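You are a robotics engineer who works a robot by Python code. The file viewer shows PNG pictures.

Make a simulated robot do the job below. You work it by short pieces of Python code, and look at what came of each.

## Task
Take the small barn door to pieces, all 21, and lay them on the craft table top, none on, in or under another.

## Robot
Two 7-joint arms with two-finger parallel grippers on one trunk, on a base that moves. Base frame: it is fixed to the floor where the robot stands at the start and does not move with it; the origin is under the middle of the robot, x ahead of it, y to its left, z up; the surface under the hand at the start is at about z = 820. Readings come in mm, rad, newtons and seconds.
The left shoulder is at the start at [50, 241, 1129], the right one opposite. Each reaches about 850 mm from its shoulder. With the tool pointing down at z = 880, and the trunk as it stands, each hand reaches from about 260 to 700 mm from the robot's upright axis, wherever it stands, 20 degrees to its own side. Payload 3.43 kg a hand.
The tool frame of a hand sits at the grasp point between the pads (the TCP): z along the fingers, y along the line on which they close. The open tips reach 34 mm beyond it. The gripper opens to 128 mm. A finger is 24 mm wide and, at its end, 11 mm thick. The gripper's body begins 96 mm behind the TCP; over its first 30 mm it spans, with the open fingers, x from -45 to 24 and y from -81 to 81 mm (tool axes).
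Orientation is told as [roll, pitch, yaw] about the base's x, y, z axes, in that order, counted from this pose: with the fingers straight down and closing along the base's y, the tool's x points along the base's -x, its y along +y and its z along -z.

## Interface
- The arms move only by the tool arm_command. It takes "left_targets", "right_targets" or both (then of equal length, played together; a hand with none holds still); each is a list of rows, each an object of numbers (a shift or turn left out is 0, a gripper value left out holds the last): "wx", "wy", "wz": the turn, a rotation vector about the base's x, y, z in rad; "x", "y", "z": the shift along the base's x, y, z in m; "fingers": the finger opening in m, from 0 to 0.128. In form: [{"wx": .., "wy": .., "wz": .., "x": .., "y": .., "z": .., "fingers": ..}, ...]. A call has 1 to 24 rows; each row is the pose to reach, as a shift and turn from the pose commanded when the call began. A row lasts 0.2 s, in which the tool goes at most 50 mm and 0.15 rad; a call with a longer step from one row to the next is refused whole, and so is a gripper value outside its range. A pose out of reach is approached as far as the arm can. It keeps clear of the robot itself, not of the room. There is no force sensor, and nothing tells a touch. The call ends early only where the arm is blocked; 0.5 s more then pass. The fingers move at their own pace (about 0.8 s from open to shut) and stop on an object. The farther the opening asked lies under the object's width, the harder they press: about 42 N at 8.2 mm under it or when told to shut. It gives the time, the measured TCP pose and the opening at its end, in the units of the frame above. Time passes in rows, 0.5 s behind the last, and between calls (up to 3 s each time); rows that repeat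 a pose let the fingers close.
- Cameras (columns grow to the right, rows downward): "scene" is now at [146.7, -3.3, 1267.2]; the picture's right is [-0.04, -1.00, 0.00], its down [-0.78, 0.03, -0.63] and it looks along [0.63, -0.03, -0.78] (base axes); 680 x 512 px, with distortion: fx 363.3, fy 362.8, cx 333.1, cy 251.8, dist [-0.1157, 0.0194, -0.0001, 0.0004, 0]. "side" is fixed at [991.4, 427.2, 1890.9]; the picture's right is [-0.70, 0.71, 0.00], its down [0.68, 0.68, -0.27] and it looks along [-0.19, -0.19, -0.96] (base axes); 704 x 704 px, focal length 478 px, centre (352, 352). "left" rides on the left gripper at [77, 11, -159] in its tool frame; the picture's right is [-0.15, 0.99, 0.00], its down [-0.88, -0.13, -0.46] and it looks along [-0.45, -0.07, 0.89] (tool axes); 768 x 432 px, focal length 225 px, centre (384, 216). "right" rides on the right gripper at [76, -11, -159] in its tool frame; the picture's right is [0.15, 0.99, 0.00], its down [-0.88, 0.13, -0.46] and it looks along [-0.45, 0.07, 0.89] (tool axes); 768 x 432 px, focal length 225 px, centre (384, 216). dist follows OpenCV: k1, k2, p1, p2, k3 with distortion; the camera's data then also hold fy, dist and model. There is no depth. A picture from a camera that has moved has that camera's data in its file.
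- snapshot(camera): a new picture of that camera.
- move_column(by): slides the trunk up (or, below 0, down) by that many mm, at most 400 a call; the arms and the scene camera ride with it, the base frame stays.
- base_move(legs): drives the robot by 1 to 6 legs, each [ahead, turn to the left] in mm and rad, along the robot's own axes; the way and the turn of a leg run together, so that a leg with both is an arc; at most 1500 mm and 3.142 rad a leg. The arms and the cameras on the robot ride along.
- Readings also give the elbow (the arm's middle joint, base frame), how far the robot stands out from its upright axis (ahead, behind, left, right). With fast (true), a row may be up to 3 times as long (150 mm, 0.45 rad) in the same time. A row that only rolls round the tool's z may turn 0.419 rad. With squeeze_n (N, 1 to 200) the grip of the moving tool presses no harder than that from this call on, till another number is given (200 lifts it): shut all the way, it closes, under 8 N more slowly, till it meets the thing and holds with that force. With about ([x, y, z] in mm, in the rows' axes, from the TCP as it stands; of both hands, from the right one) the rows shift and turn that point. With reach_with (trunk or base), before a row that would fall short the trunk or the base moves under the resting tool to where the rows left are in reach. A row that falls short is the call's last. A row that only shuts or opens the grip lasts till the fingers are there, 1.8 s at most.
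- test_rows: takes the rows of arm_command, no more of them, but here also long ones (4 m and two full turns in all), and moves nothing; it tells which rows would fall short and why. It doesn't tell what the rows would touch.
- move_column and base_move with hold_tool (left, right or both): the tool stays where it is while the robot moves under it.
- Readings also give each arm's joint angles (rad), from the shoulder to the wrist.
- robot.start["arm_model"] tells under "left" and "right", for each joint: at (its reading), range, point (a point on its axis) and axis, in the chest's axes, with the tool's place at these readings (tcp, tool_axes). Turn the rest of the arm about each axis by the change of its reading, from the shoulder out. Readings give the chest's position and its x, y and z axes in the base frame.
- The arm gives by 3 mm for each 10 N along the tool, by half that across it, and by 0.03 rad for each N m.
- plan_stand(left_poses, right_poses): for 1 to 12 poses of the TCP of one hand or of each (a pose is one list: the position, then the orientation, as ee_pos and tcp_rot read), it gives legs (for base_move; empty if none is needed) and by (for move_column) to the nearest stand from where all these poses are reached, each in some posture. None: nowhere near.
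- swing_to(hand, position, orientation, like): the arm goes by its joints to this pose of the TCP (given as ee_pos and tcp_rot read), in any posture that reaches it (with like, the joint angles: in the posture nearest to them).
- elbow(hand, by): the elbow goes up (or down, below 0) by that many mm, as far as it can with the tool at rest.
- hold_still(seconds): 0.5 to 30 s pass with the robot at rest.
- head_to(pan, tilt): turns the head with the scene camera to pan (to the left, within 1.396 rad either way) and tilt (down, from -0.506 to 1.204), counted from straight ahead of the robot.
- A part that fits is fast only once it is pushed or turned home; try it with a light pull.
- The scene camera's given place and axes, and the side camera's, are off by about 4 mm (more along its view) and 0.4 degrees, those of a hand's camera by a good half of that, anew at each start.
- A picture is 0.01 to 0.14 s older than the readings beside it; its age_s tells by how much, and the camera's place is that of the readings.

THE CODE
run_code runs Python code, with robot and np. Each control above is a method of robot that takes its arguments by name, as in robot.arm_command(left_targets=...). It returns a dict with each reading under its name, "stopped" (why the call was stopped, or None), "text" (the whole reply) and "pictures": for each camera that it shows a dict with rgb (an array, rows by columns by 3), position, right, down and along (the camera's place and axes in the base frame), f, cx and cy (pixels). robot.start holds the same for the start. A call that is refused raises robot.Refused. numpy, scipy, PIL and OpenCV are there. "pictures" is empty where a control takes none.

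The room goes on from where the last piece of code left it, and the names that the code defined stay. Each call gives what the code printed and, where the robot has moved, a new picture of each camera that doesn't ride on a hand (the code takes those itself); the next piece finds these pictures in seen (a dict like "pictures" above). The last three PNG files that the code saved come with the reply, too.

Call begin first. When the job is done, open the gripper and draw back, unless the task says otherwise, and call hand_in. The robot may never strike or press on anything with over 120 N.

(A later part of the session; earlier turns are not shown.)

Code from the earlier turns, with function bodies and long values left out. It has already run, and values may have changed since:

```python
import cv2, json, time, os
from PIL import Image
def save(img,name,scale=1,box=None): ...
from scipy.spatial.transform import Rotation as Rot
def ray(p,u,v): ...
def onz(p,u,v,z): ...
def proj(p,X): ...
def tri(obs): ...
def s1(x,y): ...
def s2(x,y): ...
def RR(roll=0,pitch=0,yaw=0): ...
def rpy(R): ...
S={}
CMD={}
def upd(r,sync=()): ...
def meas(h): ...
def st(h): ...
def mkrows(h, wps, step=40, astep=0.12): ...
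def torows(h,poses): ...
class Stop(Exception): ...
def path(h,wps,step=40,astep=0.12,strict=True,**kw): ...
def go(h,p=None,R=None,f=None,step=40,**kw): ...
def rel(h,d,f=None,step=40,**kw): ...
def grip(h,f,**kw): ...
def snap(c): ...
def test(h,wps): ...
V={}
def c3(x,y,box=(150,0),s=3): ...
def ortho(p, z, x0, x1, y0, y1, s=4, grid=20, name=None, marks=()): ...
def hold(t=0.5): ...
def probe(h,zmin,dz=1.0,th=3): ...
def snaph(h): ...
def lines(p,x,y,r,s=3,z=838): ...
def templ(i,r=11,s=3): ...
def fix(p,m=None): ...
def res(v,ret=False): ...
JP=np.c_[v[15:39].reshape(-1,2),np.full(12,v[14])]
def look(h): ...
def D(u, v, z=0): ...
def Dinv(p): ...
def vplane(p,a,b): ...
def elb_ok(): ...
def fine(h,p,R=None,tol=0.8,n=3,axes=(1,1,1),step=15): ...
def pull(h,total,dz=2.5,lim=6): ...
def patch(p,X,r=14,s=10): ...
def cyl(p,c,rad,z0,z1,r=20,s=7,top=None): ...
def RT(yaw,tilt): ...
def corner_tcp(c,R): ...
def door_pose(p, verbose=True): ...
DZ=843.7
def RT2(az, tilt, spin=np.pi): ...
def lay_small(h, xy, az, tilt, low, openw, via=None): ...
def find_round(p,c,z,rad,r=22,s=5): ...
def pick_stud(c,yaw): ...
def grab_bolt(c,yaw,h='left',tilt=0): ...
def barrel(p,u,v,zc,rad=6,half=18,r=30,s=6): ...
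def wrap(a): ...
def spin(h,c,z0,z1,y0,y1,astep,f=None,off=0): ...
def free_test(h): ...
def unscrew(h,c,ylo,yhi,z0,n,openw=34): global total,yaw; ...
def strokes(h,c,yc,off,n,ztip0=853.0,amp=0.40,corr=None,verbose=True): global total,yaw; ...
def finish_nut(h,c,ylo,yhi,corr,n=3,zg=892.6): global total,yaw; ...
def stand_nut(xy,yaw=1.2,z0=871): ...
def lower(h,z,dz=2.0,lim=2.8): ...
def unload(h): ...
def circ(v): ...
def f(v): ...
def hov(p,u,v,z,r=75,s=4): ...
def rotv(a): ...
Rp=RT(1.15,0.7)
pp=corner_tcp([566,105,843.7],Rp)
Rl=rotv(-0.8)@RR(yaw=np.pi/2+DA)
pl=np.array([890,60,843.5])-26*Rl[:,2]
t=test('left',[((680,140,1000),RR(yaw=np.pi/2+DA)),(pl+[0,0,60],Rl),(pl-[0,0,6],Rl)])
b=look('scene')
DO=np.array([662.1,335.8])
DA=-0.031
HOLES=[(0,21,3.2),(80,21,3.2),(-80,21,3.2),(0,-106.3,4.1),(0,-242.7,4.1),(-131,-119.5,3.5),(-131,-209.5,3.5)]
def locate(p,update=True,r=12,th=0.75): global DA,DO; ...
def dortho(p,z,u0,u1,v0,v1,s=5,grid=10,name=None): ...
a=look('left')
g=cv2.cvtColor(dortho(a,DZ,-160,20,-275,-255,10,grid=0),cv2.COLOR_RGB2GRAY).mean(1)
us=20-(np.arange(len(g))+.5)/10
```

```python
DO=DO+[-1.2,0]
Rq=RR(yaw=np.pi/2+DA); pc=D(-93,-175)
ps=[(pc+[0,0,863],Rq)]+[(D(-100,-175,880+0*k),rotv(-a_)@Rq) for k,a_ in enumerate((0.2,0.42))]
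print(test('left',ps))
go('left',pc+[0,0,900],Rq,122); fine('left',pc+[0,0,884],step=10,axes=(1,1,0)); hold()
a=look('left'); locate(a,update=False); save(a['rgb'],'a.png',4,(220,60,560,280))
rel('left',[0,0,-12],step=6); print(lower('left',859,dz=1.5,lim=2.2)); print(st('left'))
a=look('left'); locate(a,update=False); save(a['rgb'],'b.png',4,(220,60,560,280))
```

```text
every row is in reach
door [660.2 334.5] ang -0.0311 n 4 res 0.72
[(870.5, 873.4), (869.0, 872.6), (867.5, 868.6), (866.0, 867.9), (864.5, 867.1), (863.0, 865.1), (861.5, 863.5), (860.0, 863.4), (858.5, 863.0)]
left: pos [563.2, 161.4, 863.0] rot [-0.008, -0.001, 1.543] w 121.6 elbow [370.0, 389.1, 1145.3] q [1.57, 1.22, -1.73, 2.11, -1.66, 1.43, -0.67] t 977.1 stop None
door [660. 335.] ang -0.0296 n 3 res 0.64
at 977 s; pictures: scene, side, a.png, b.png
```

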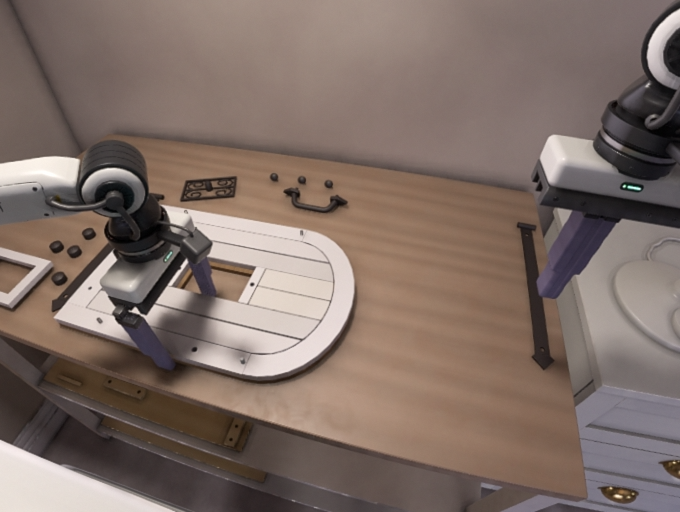

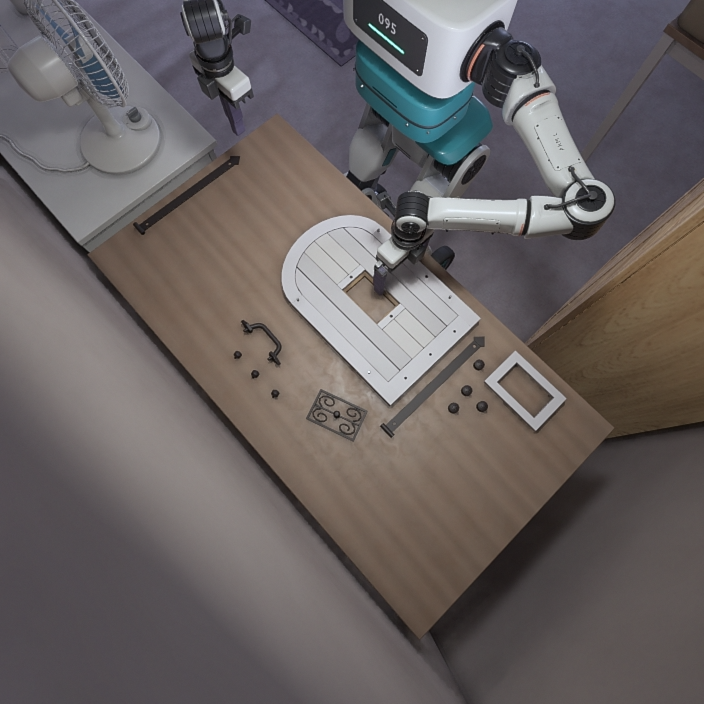

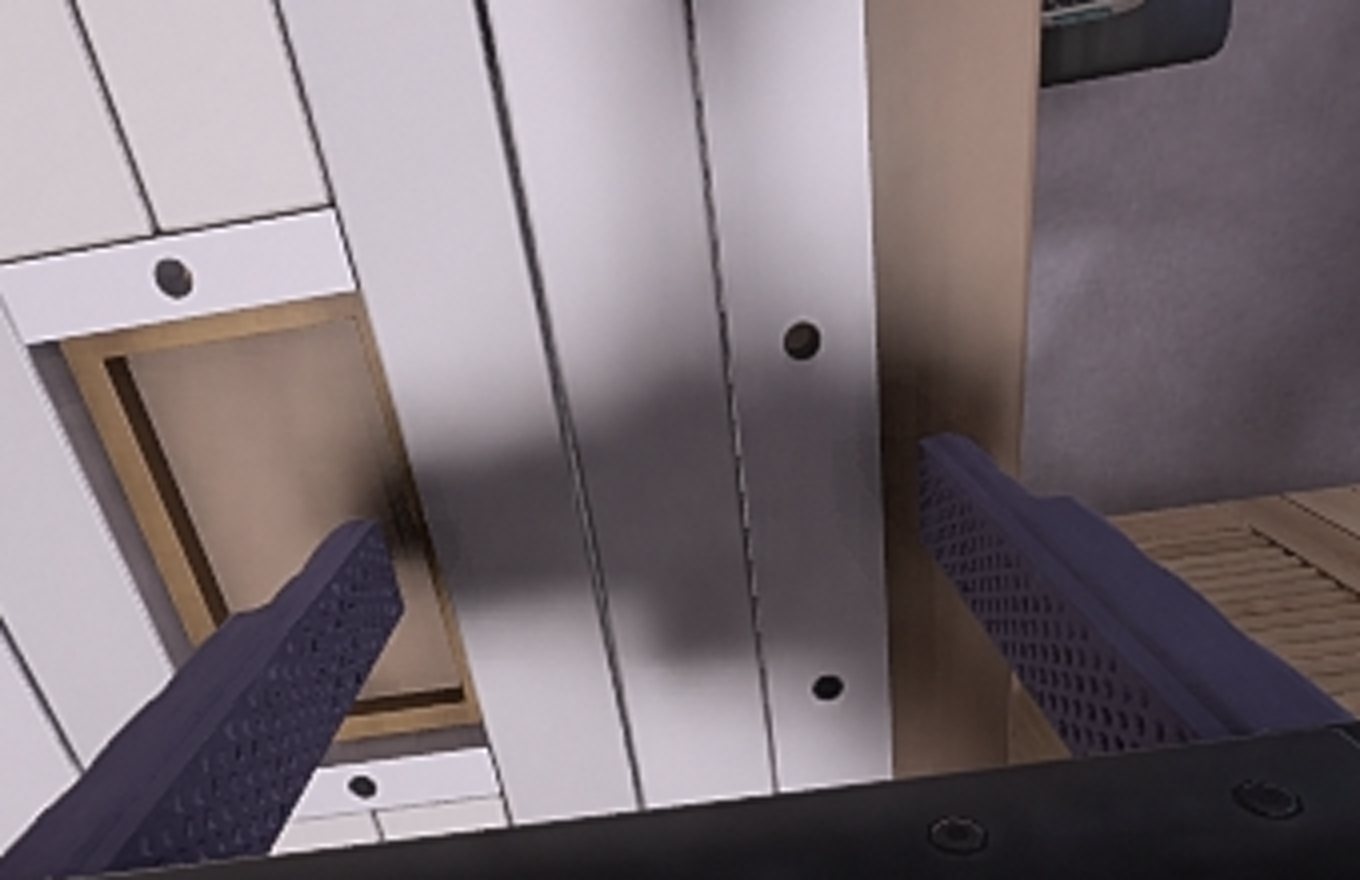

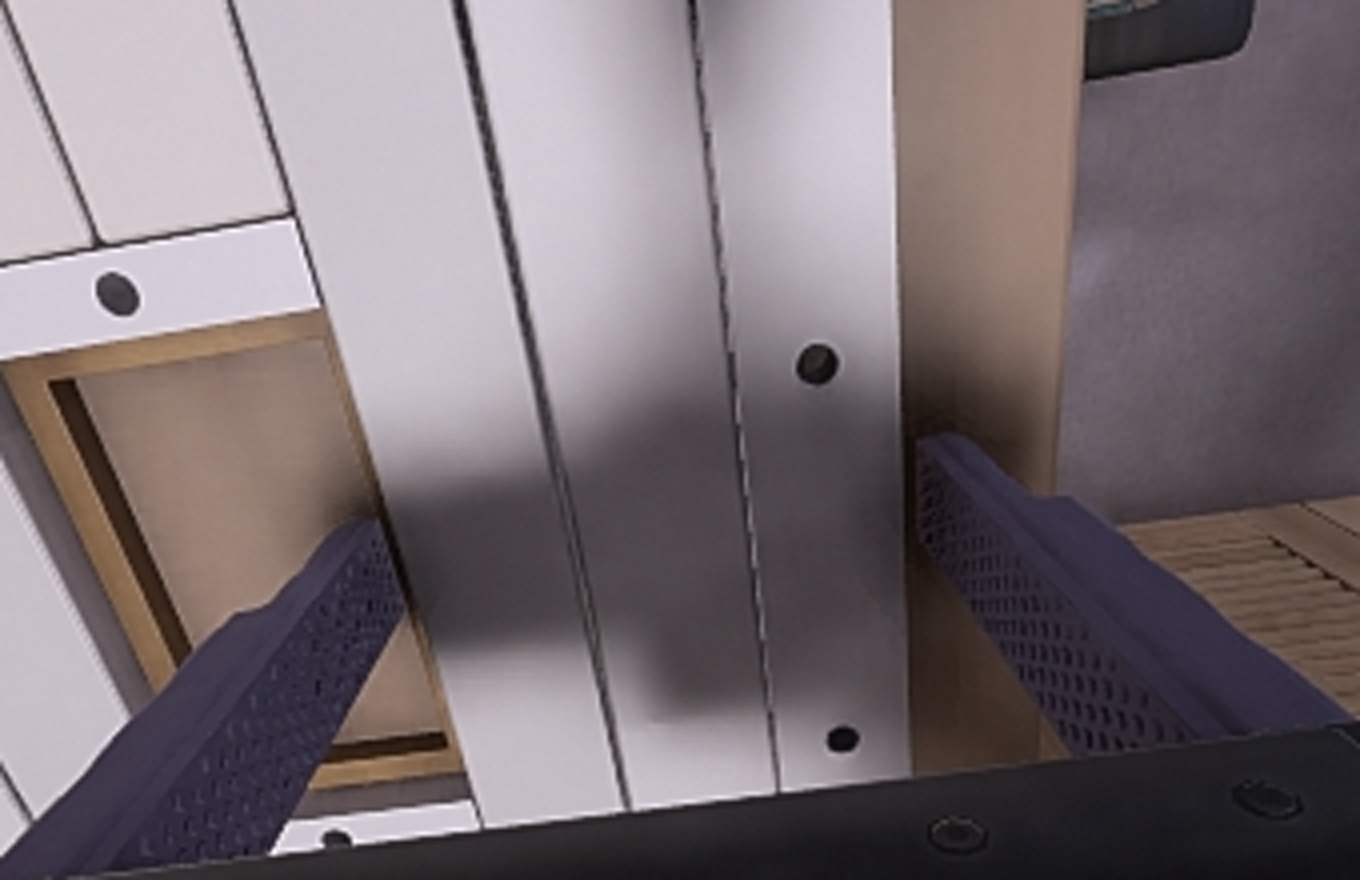

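```python
go('left',[*CMD['left'][0][:2],861.8]); print(st('left'),CMD['left'][0])
w=grip('left',90,squeeze_n=12); hold(); w=S['left_gripper_width']; print(st('left'))
ex=np.array([np.cos(DA),np.sin(DA),0]); up=np.array([0,0,1.])
Ot=np.r_[CMD['left'][0][:2],861.8]-34*up-w/2*ex
u_c=Dinv(meas('left')[0])[0]; print('centre u',u_c,'cmd u',Dinv(CMD['left'][0])[0])
Ot+=ex*(u_c-Dinv(CMD['left'][0])[0]-0.3)
def rollpose(phi,w,sg=1):
    R=rotv(-sg*phi)@Rq; e=sg*ex*np.cos(phi)+up*np.sin(phi)
    return Ot-34*R[:,2]+w/2*e,R
ims=[look('left')]
for phi in (0.03,0.06,0.09,0.12):
    go('left',*rollpose(phi,S['left_gripper_width']+0.5),astep=0.015); print(phi,S['left_ee_pos'],S['left_tcp_rot'],S['left_gripper_width']); ims.append(look('left'))
save(np.hstack([cv2.resize(q['rgb'][70:270,250:430],None,fx=2.7,fy=2.7,interpolation=cv2.INTER_CUBIC) for q in ims[::2]]),'a.png')
b=look('scene'); save(b['rgb'],'b.png',4,(40,190,380,400))
```

```text
left: pos [563.3, 161.4, 863.3] rot [-0.006, -0.001, 1.543] w 122.1 elbow [370.4, 390.5, 1142.9] q [1.57, 1.22, -1.73, 2.11, -1.66, 1.43, -0.67] t 977.7 stop None [561.9 164.6 861.8]
left: pos [561.4, 162.1, 864.8] rot [0.003, -0.001, 1.543] w 106.9 elbow [369.7, 388.7, 1144.8] q [1.57, 1.22, -1.73, 2.11, -1.65, 1.44, -0.67] t 983.5 stop None
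centre u -93.95199486352912 cmd u -93.534714437968
0.03 [560.4, 162.6, 865.0] [-0.021, 0.002, 1.542] 107.5
0.06 [559.9, 162.6, 867.1] [-0.048, 0.002, 1.542] 107.5
0.09 [558.5, 162.8, 867.8] [-0.083, -0.001, 1.542] 108.1
0.12 [557.6, 163.0, 868.6] [-0.11, 0.0, 1.544] 108.4
at 988 s; pictures: scene, side, a.png, b.png
```

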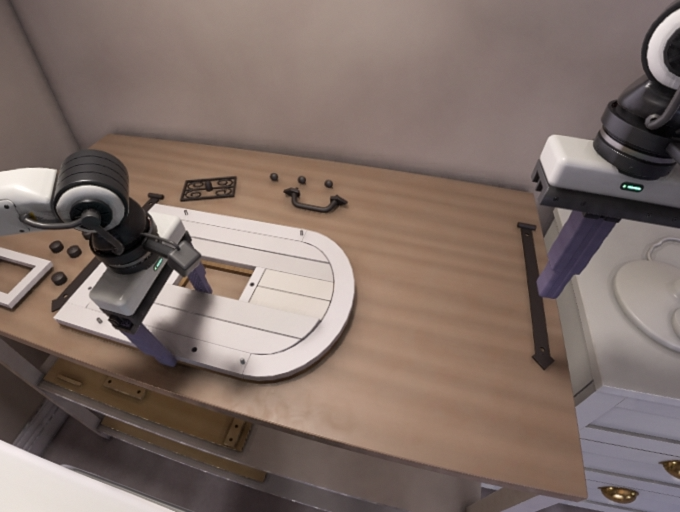

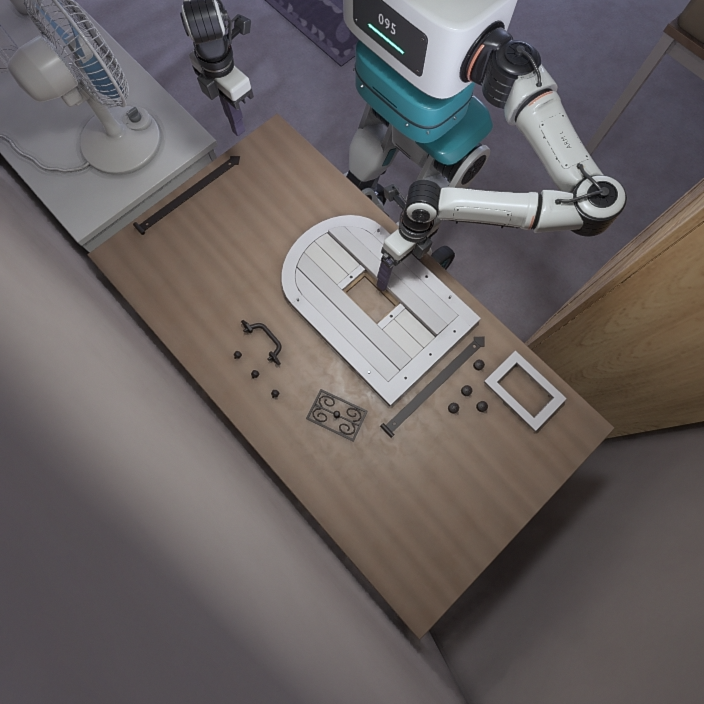

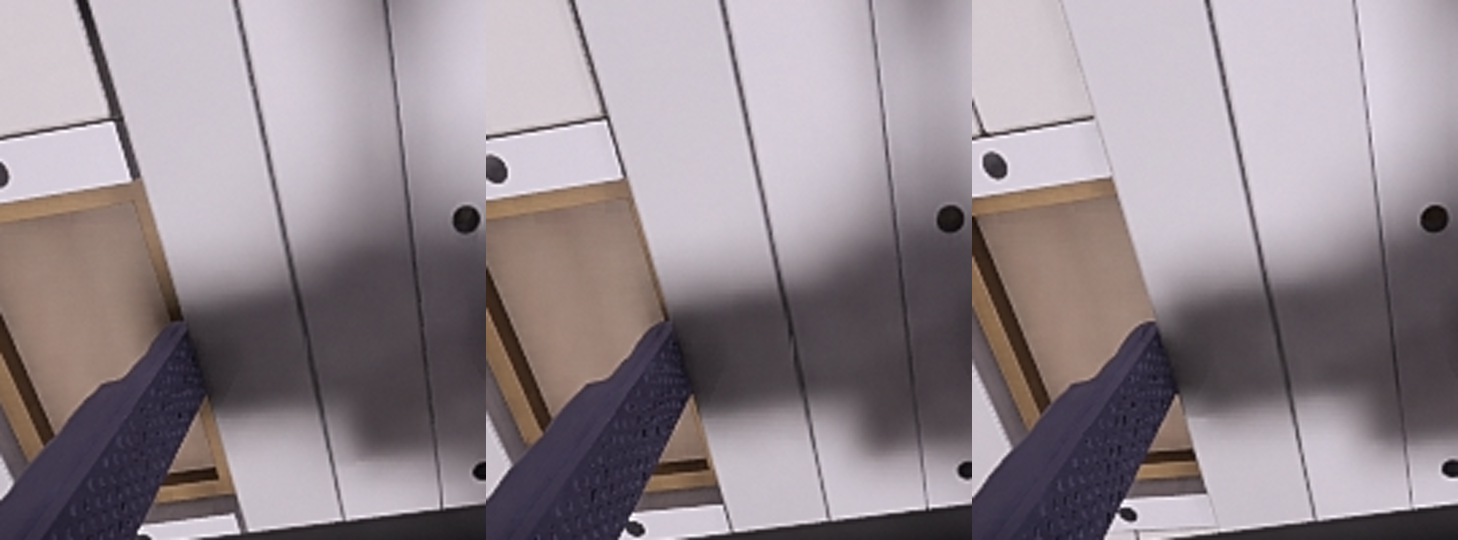

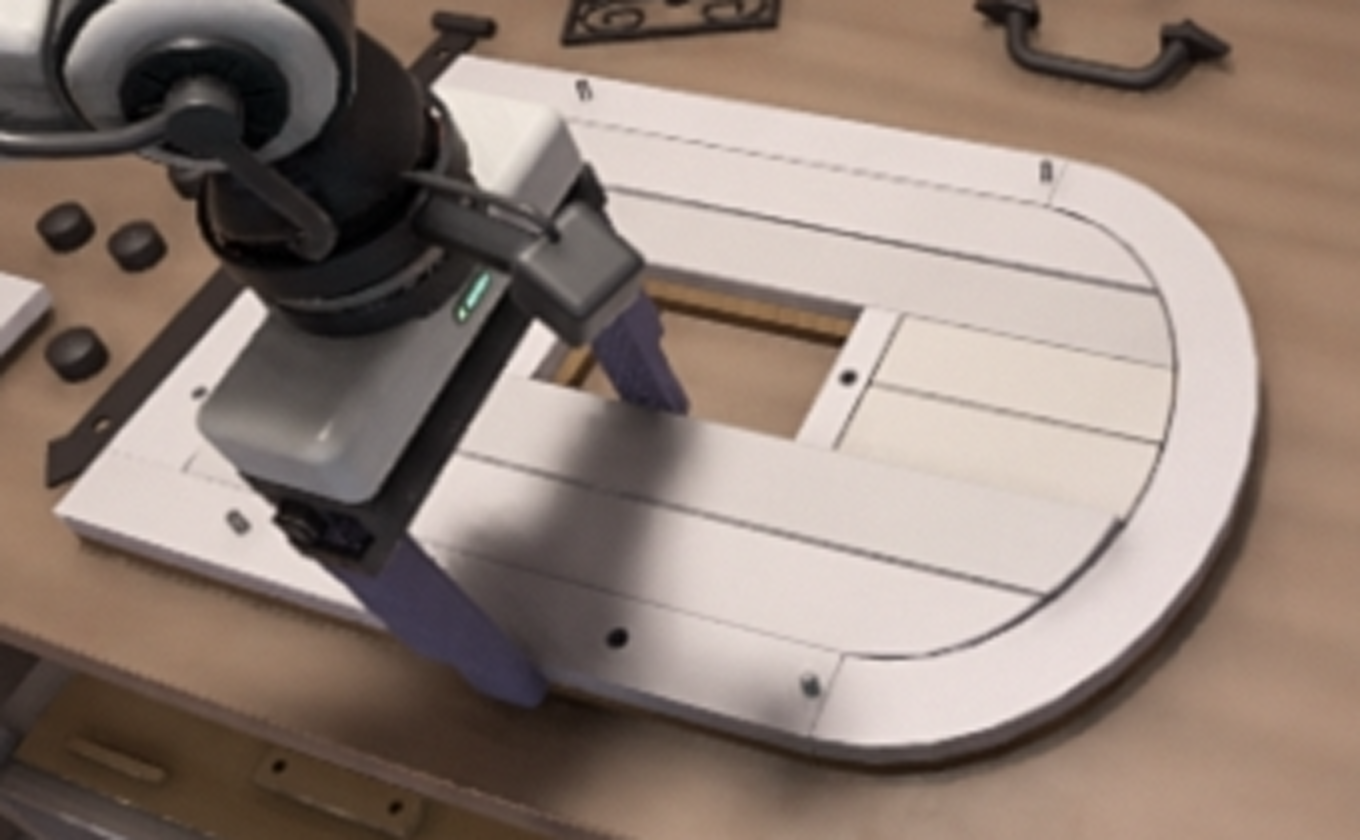

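```python
Rv=RT(1.35,0.75); t=test('right',[((600,-200,980),RT(0.7,0.4)),((590,-70,905),Rv)]); print(t); assert 'short' not in t
path('right',[((600,-200,980),RT(0.7,0.4),128),((590,-70,905),Rv,128)]); print(st('right'))
ims=[look('right')]
for phi in (0.15,0.18,0.21,0.24):
    go('left',*rollpose(phi,S['left_gripper_width']-0.3),astep=0.015); print(phi,S['left_ee_pos'],S['left_tcp_rot'],S['left_gripper_width'],S['left_joint angles'][3]); ims.append(look('right'))
save(np.hstack([cv2.resize(q['rgb'][110:270,300:470],None,fx=3,fy=3,interpolation=cv2.INTER_CUBIC) for q in ims[::2]]),'a.png')
a=look('left'); save(a['rgb'],'b.png',4,(220,40,560,280))
```

```text
every row is in reach
right: pos [591.1, -70.1, 904.5] rot [0.002, -0.752, 1.345] w 127.9 elbow [494.9, -514.9, 1137.9] q [1.55, 0.5, -1.78, 1.96, -1.77, 0.62, -3.0] t 993.3 stop None
0.15 [556.4, 163.1, 871.6] [-0.144, -0.001, 1.543] 108.6 2.255
0.18 [555.1, 161.9, 872.4] [-0.174, 0.0, 1.543] 108.7 2.286
0.21 [554.7, 163.8, 875.0] [-0.207, 0.0, 1.542] 108.7 2.318
0.24 [553.7, 162.4, 877.1] [-0.232, 0.0, 1.543] 108.8 2.34
at 997 s; pictures: scene, side, a.png, b.png
```

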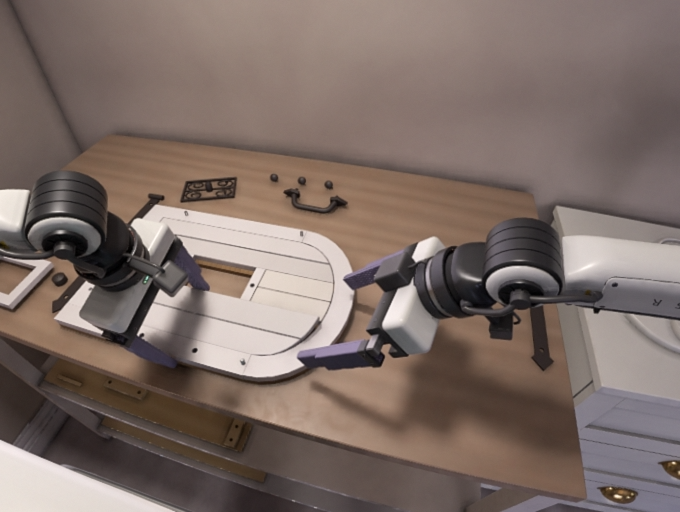

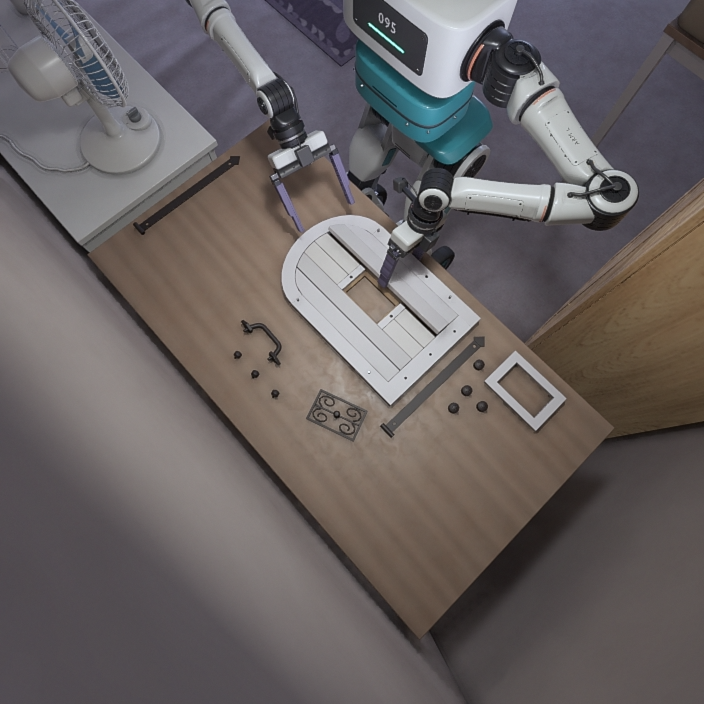

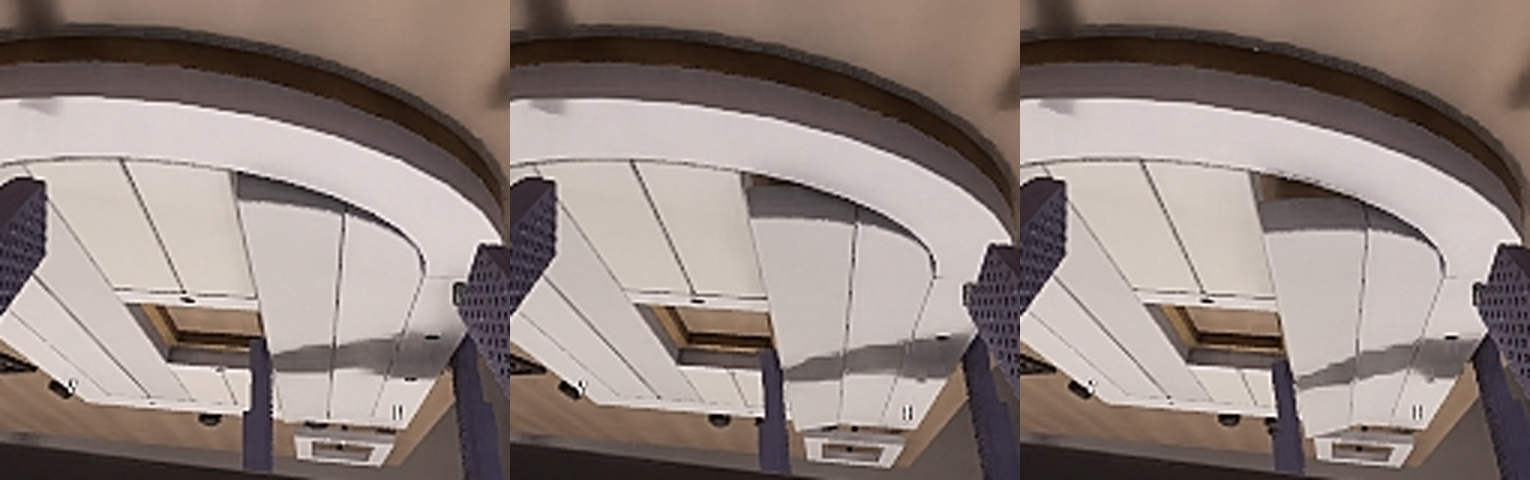

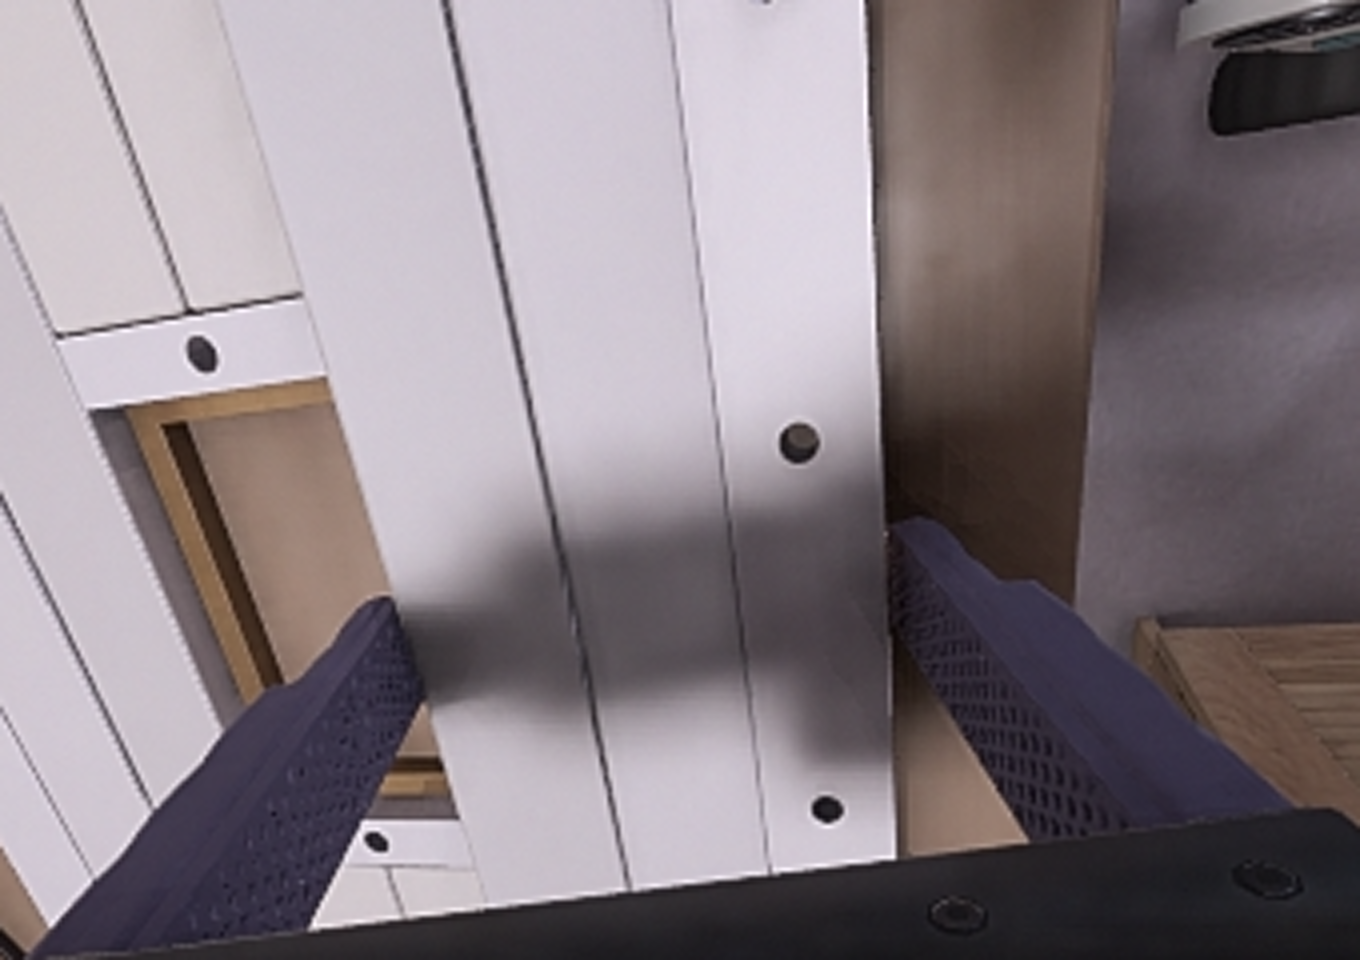

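```python
def endview(p,v_,u0,u1,z0=820,z1=885,s=9):
    us=u0+(np.arange(int((u1-u0)*s))+.5)/s; zs=z1-(np.arange(int((z1-z0)*s))+.5)/s
    Z,U=np.meshgrid(zs,us,indexing='ij'); c,sn=np.cos(DA),np.sin(DA)
    uv=proj(p,np.stack([(DO[0]+c*U-sn*v_).ravel(),(DO[1]+sn*U+c*v_).ravel(),Z.ravel()],1)).reshape(*U.shape,2).astype(np.float32)
    im=np.ascontiguousarray(cv2.remap(p['rgb'],uv[...,0],uv[...,1],cv2.INTER_CUBIC)); ov=im.copy()
    for z in range(int(z0),int(z1),10): cv2.line(ov,(0,int((z1-z)*s)),(im.shape[1],int((z1-z)*s)),(0,200,255),1); cv2.putText(im,str(z),(2,int((z1-z)*s)-2),0,0.42,(255,0,0),1,cv2.LINE_AA)
    for u in range(int(np.ceil(u0/10))*10,int(u1),10): cv2.line(ov,(int((u-u0)*s),0),(int((u-u0)*s),im.shape[0]),(0,200,255),1); cv2.putText(im,str(u),(int((u-u0)*s)+2,12),0,0.42,(255,0,0),1,cv2.LINE_AA)
    return cv2.addWeighted(im,0.75,ov,0.25,0)
def tipP(sg=1):
    p,R=meas('left'); w=S['left_gripper_width']; e=R[:,1]*np.sign(R[:,1]@ex)*sg
    a=p+34*R[:,2]+e*w/2; b=p+34*R[:,2]-e*w/2
    return np.round([Dinv(a)[0],a[2],Dinv(b)[0],b[2]],1)
a=look('right'); save(np.hstack([endview(a,-367,-100,-20),endview(a,-175,-100,-20)]),'a.png'); print(tipP())
s=look('side'); save(s['rgb'],'b.png',8,(310,205,480,350))
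```

```text
[ -40.9  856.5 -146.8  831.5]
at 1000 s; pictures: a.png, b.png
```

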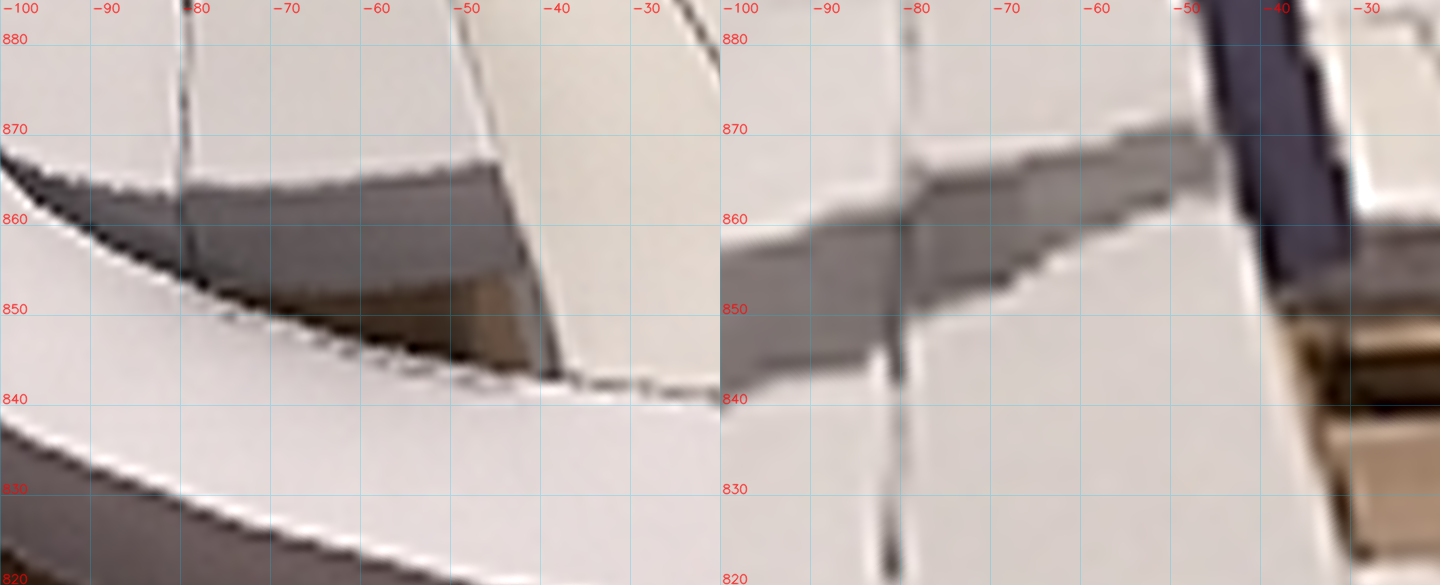

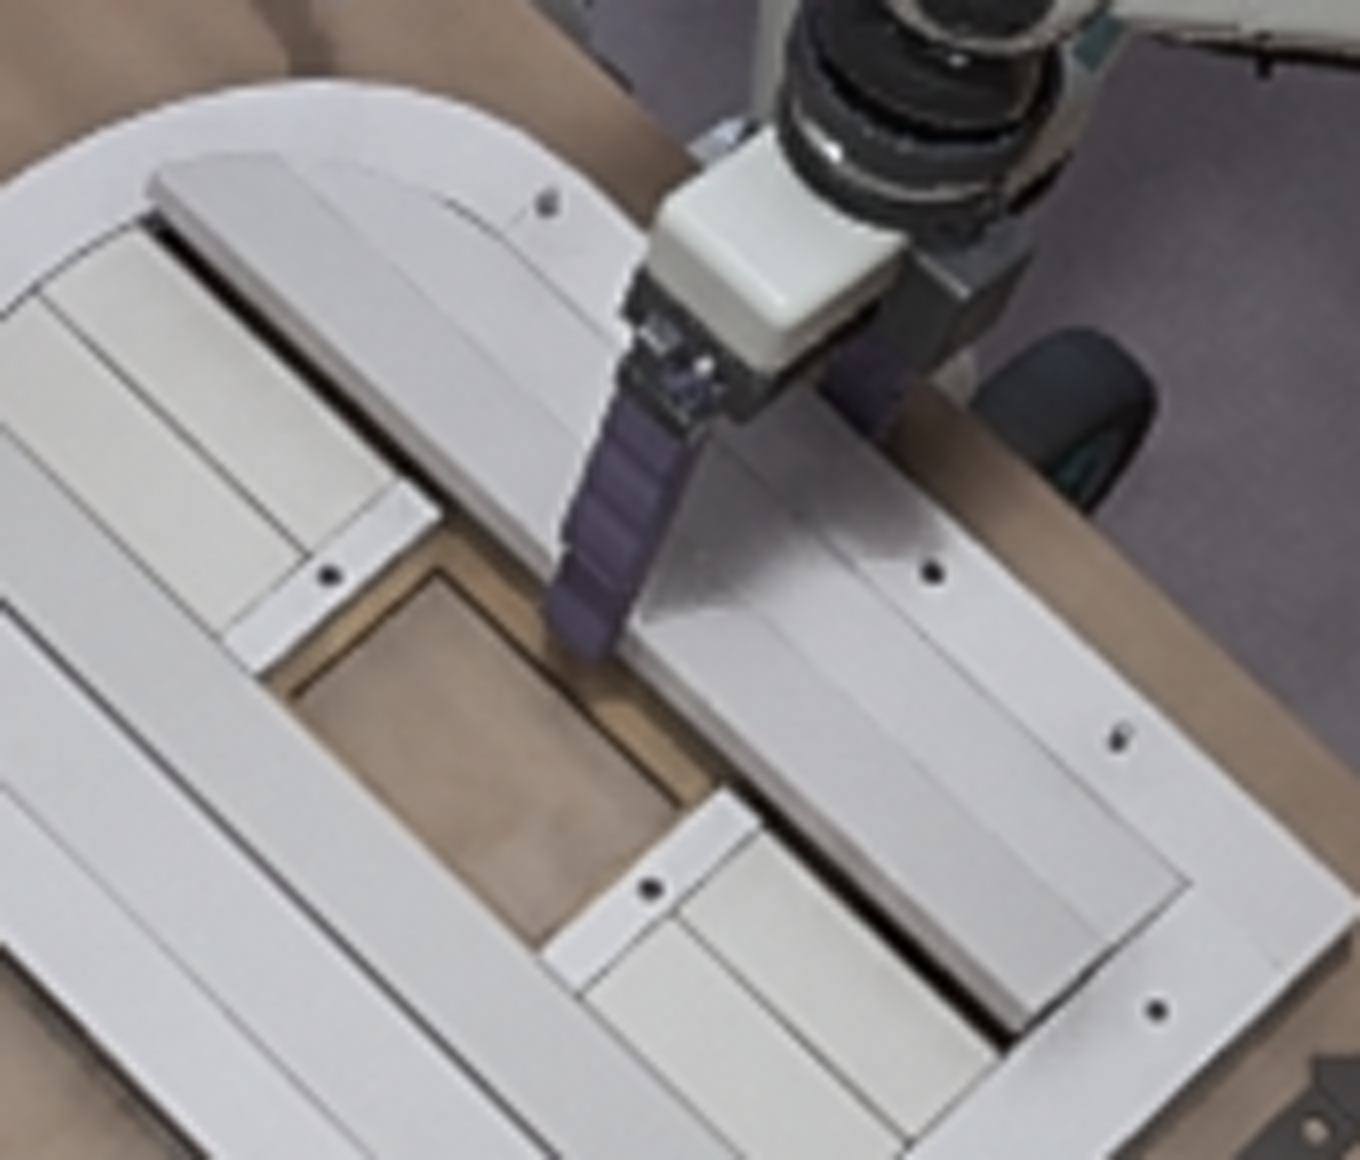

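```python
Rp=RT(1.15,0.75); pp=corner_tcp(D(5,-391,843.7),Rp); print(pp)
t=test('right',[(pp+[0,0,25],Rp),(pp-[0,0,8],Rp)]); print(t); assert 'short' not in t
path('right',[(pp+[0,-15,30],Rp,0),(pp+[0,0,9],Rp,0)],step=15,squeeze_n=20); print(lower('right',pp[2]-4,lim=2.5)); zc=meas('right')[0][2]
go('right',[*CMD['right'][0][:2],zc-5.5]); print(st('right')); print(st('left'))
for phi in (0.27,0.30,0.325):
    go('left',*rollpose(phi,S['left_gripper_width']-0.5),astep=0.015,squeeze_n=12); print(phi,tipP(),S['left_gripper_width'],S['left_joint angles'][3])
a=look('right'); save(np.hstack([endview(a,-367,-110,-20,s=8),endview(a,-351,-110,-20,s=8)]),'a.png')
s=look('side'); save(s['rgb'],'b.png',8,(310,205,480,350))
```

```text
[648.  -68.5 876.8]
every row is in reach
[(883.8, 883.5), (881.8, 881.6), (879.8, 879.7), (877.8, 879.1), (875.8, 876.2), (873.8, 876.2), (871.8, 876.2)]
right: pos [650.3, -68.9, 876.1] rot [-0.007, -0.759, 1.158] w 0.0 elbow [504.3, -498.0, 1112.5] q [1.48, 0.44, -1.78, 1.8, -1.96, 0.61, -2.8] t 1010.2 stop None
left: pos [553.2, 162.1, 876.7] rot [-0.239, -0.004, 1.544] w 108.7 elbow [325.9, 405.0, 1143.2] q [1.54, 1.37, -1.71, 2.35, -1.9, 1.33, -0.55] t 1010.2 stop None
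0.27 [ -42.9  860.9 -147.5  831.9] 108.6 2.377
0.3 [ -44.2  863.6 -147.6  831. ] 108.5 2.407
0.325 [ -56.5  859.8 -146.9  831.3] 94.8 2.428
at 1013 s; pictures: scene, side, a.png, b.png
```

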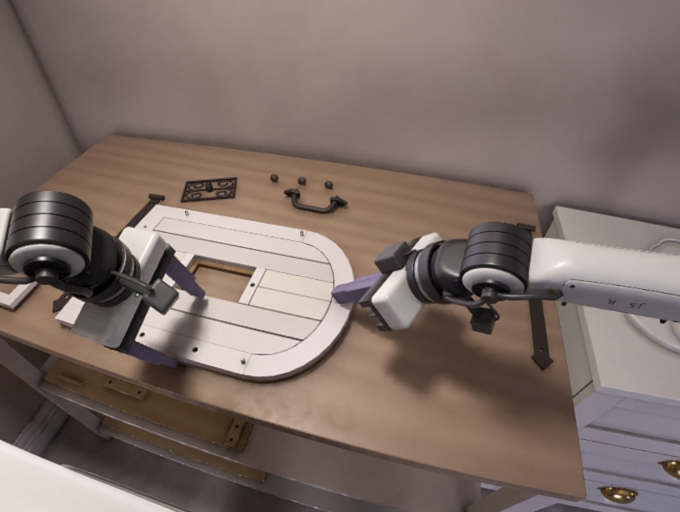

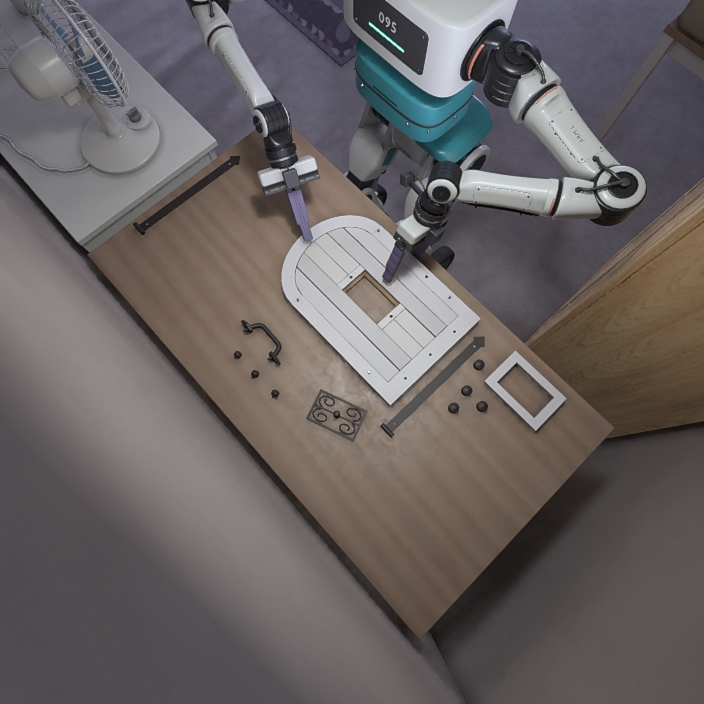

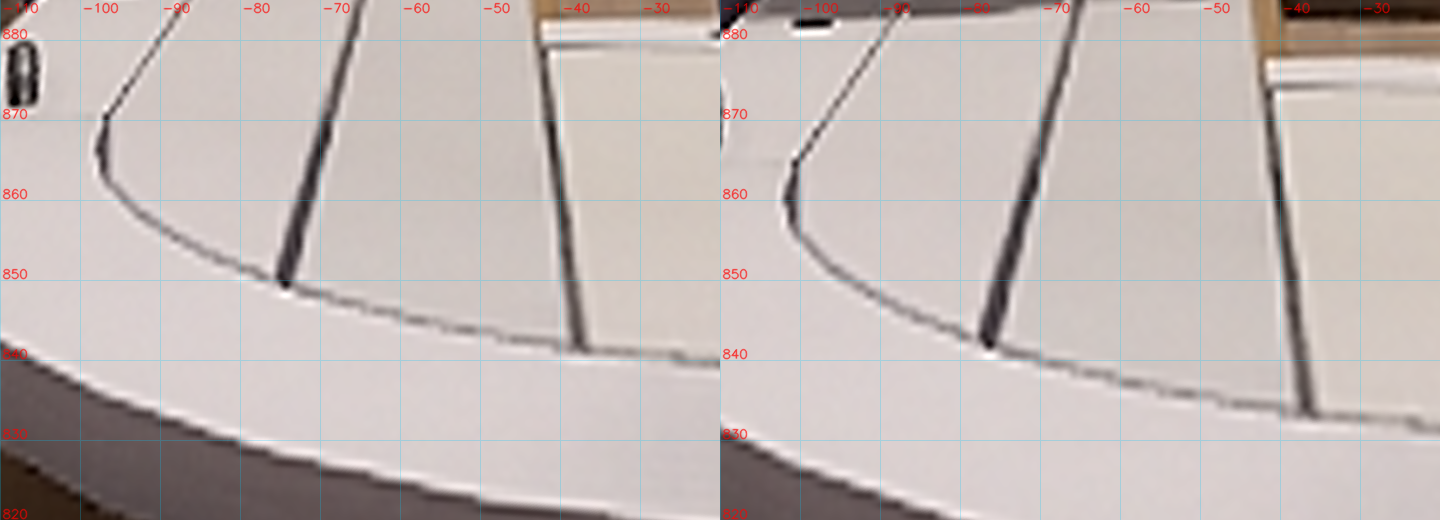

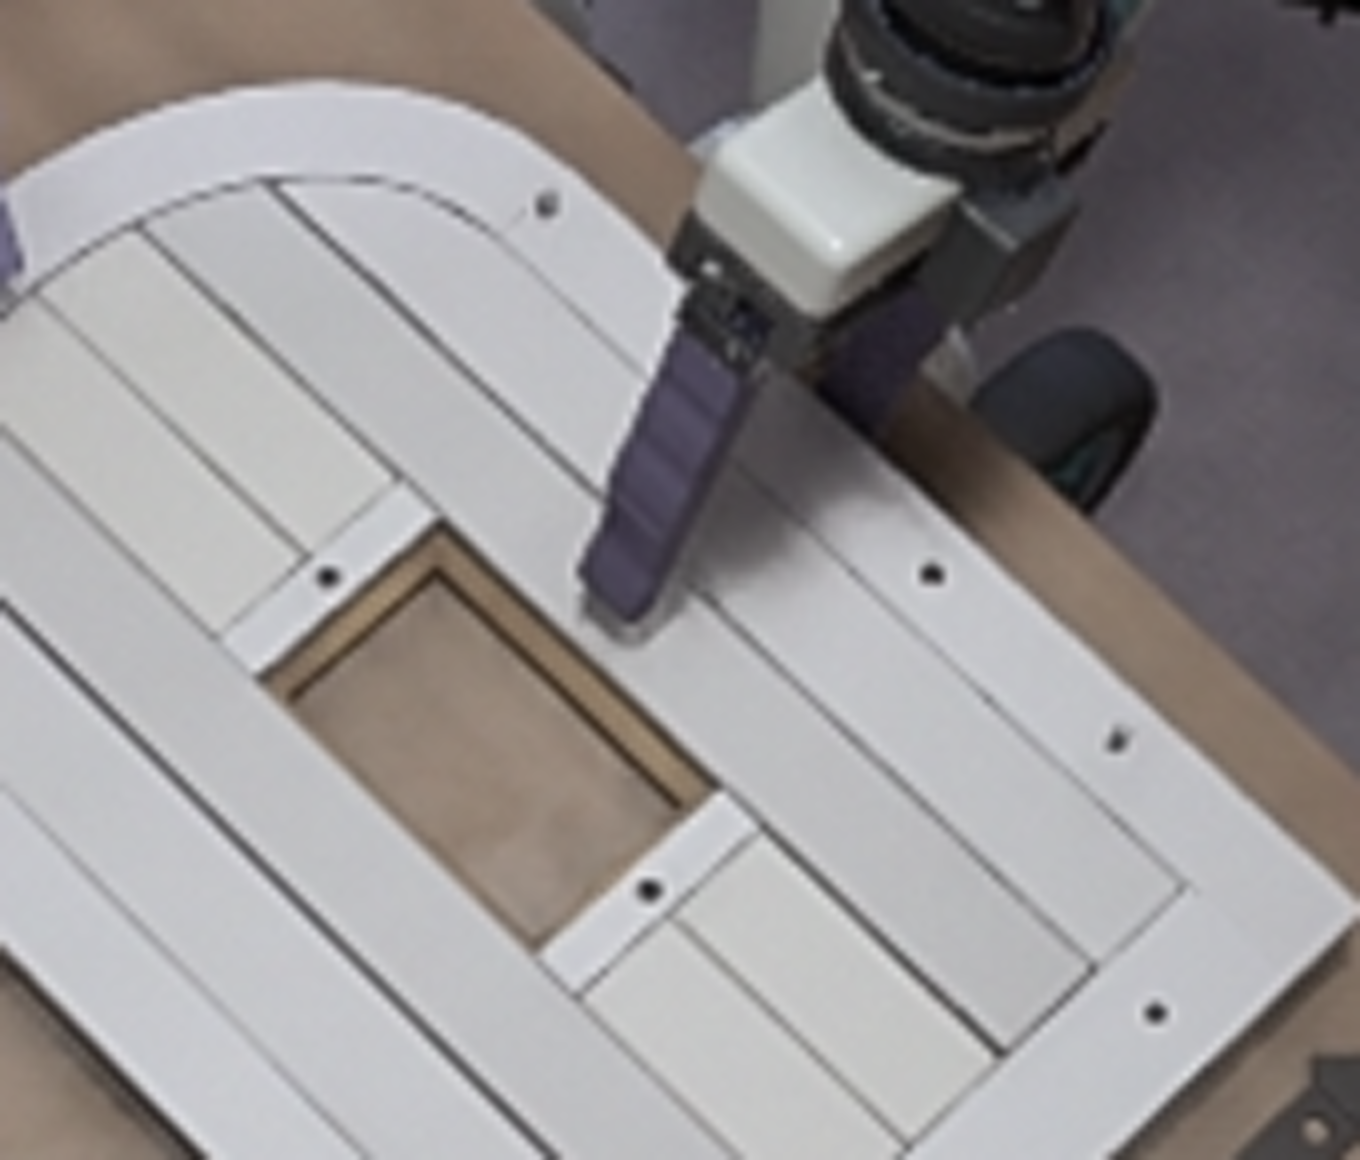

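```python
p,R=CMD['left']; go('left',p+[-6,0,25],R,122,step=10)
ey=np.array([-np.sin(DA),np.cos(DA),0])
def Rpin(phi,psi,sg=1): return Rot.from_euler('z',psi).as_matrix()@rotv(-sg*phi)@Rq
def pinpose(O,phi,psi,w,sg=1):
    R=Rpin(phi,psi,sg); e=R[:,1]*np.sign(R[:,1]@ex)*sg
    return O-34*R[:,2]+w/2*e,R
Rs=Rpin(-0.04,-0.07); pc=D(-93.5,-178)-34*Rs[:,2]*[1,1,0]
go('left',pc+[0,0,900],Rs,122); fine('left',pc+[0,0,886],step=10,axes=(1,1,0)); hold()
a=look('left'); locate(a,update=False)
rel('left',[0,0,-12],step=6); print(lower('left',861,dz=1.5,lim=2.2)); zc=meas('left')[0][2]
go('left',[*CMD['left'][0][:2],zc-1.8]); print(tipP())
grip('left',85,squeeze_n=22); hold(); w=S['left_gripper_width']; print(st('left'),tipP(),CMD['left'][0])
a=look('left'); save(a['rgb'],'b.png',4,(220,60,560,280))
```

```text
door [661.7 335.7] ang -0.0326 n 4 res 1.04
[(872.5, 875.0), (871.0, 872.5), (869.5, 871.1), (868.0, 869.5), (866.5, 867.6), (865.0, 866.6), (863.5, 866.5), (862.0, 866.2)]
[ -32.4  830.  -154.   833.9]
left: pos [562.3, 160.4, 865.7] rot [0.035, 0.001, 1.475] w 108.5 elbow [375.3, 385.6, 1141.6] q [1.49, 1.19, -1.66, 2.07, -1.65, 1.46, -0.76] t 1029.2 stop None [ -40.1  829.8 -148.3  833.6] [561.8 163.9 864.4]
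at 1029 s; pictures: scene, side, b.png
```

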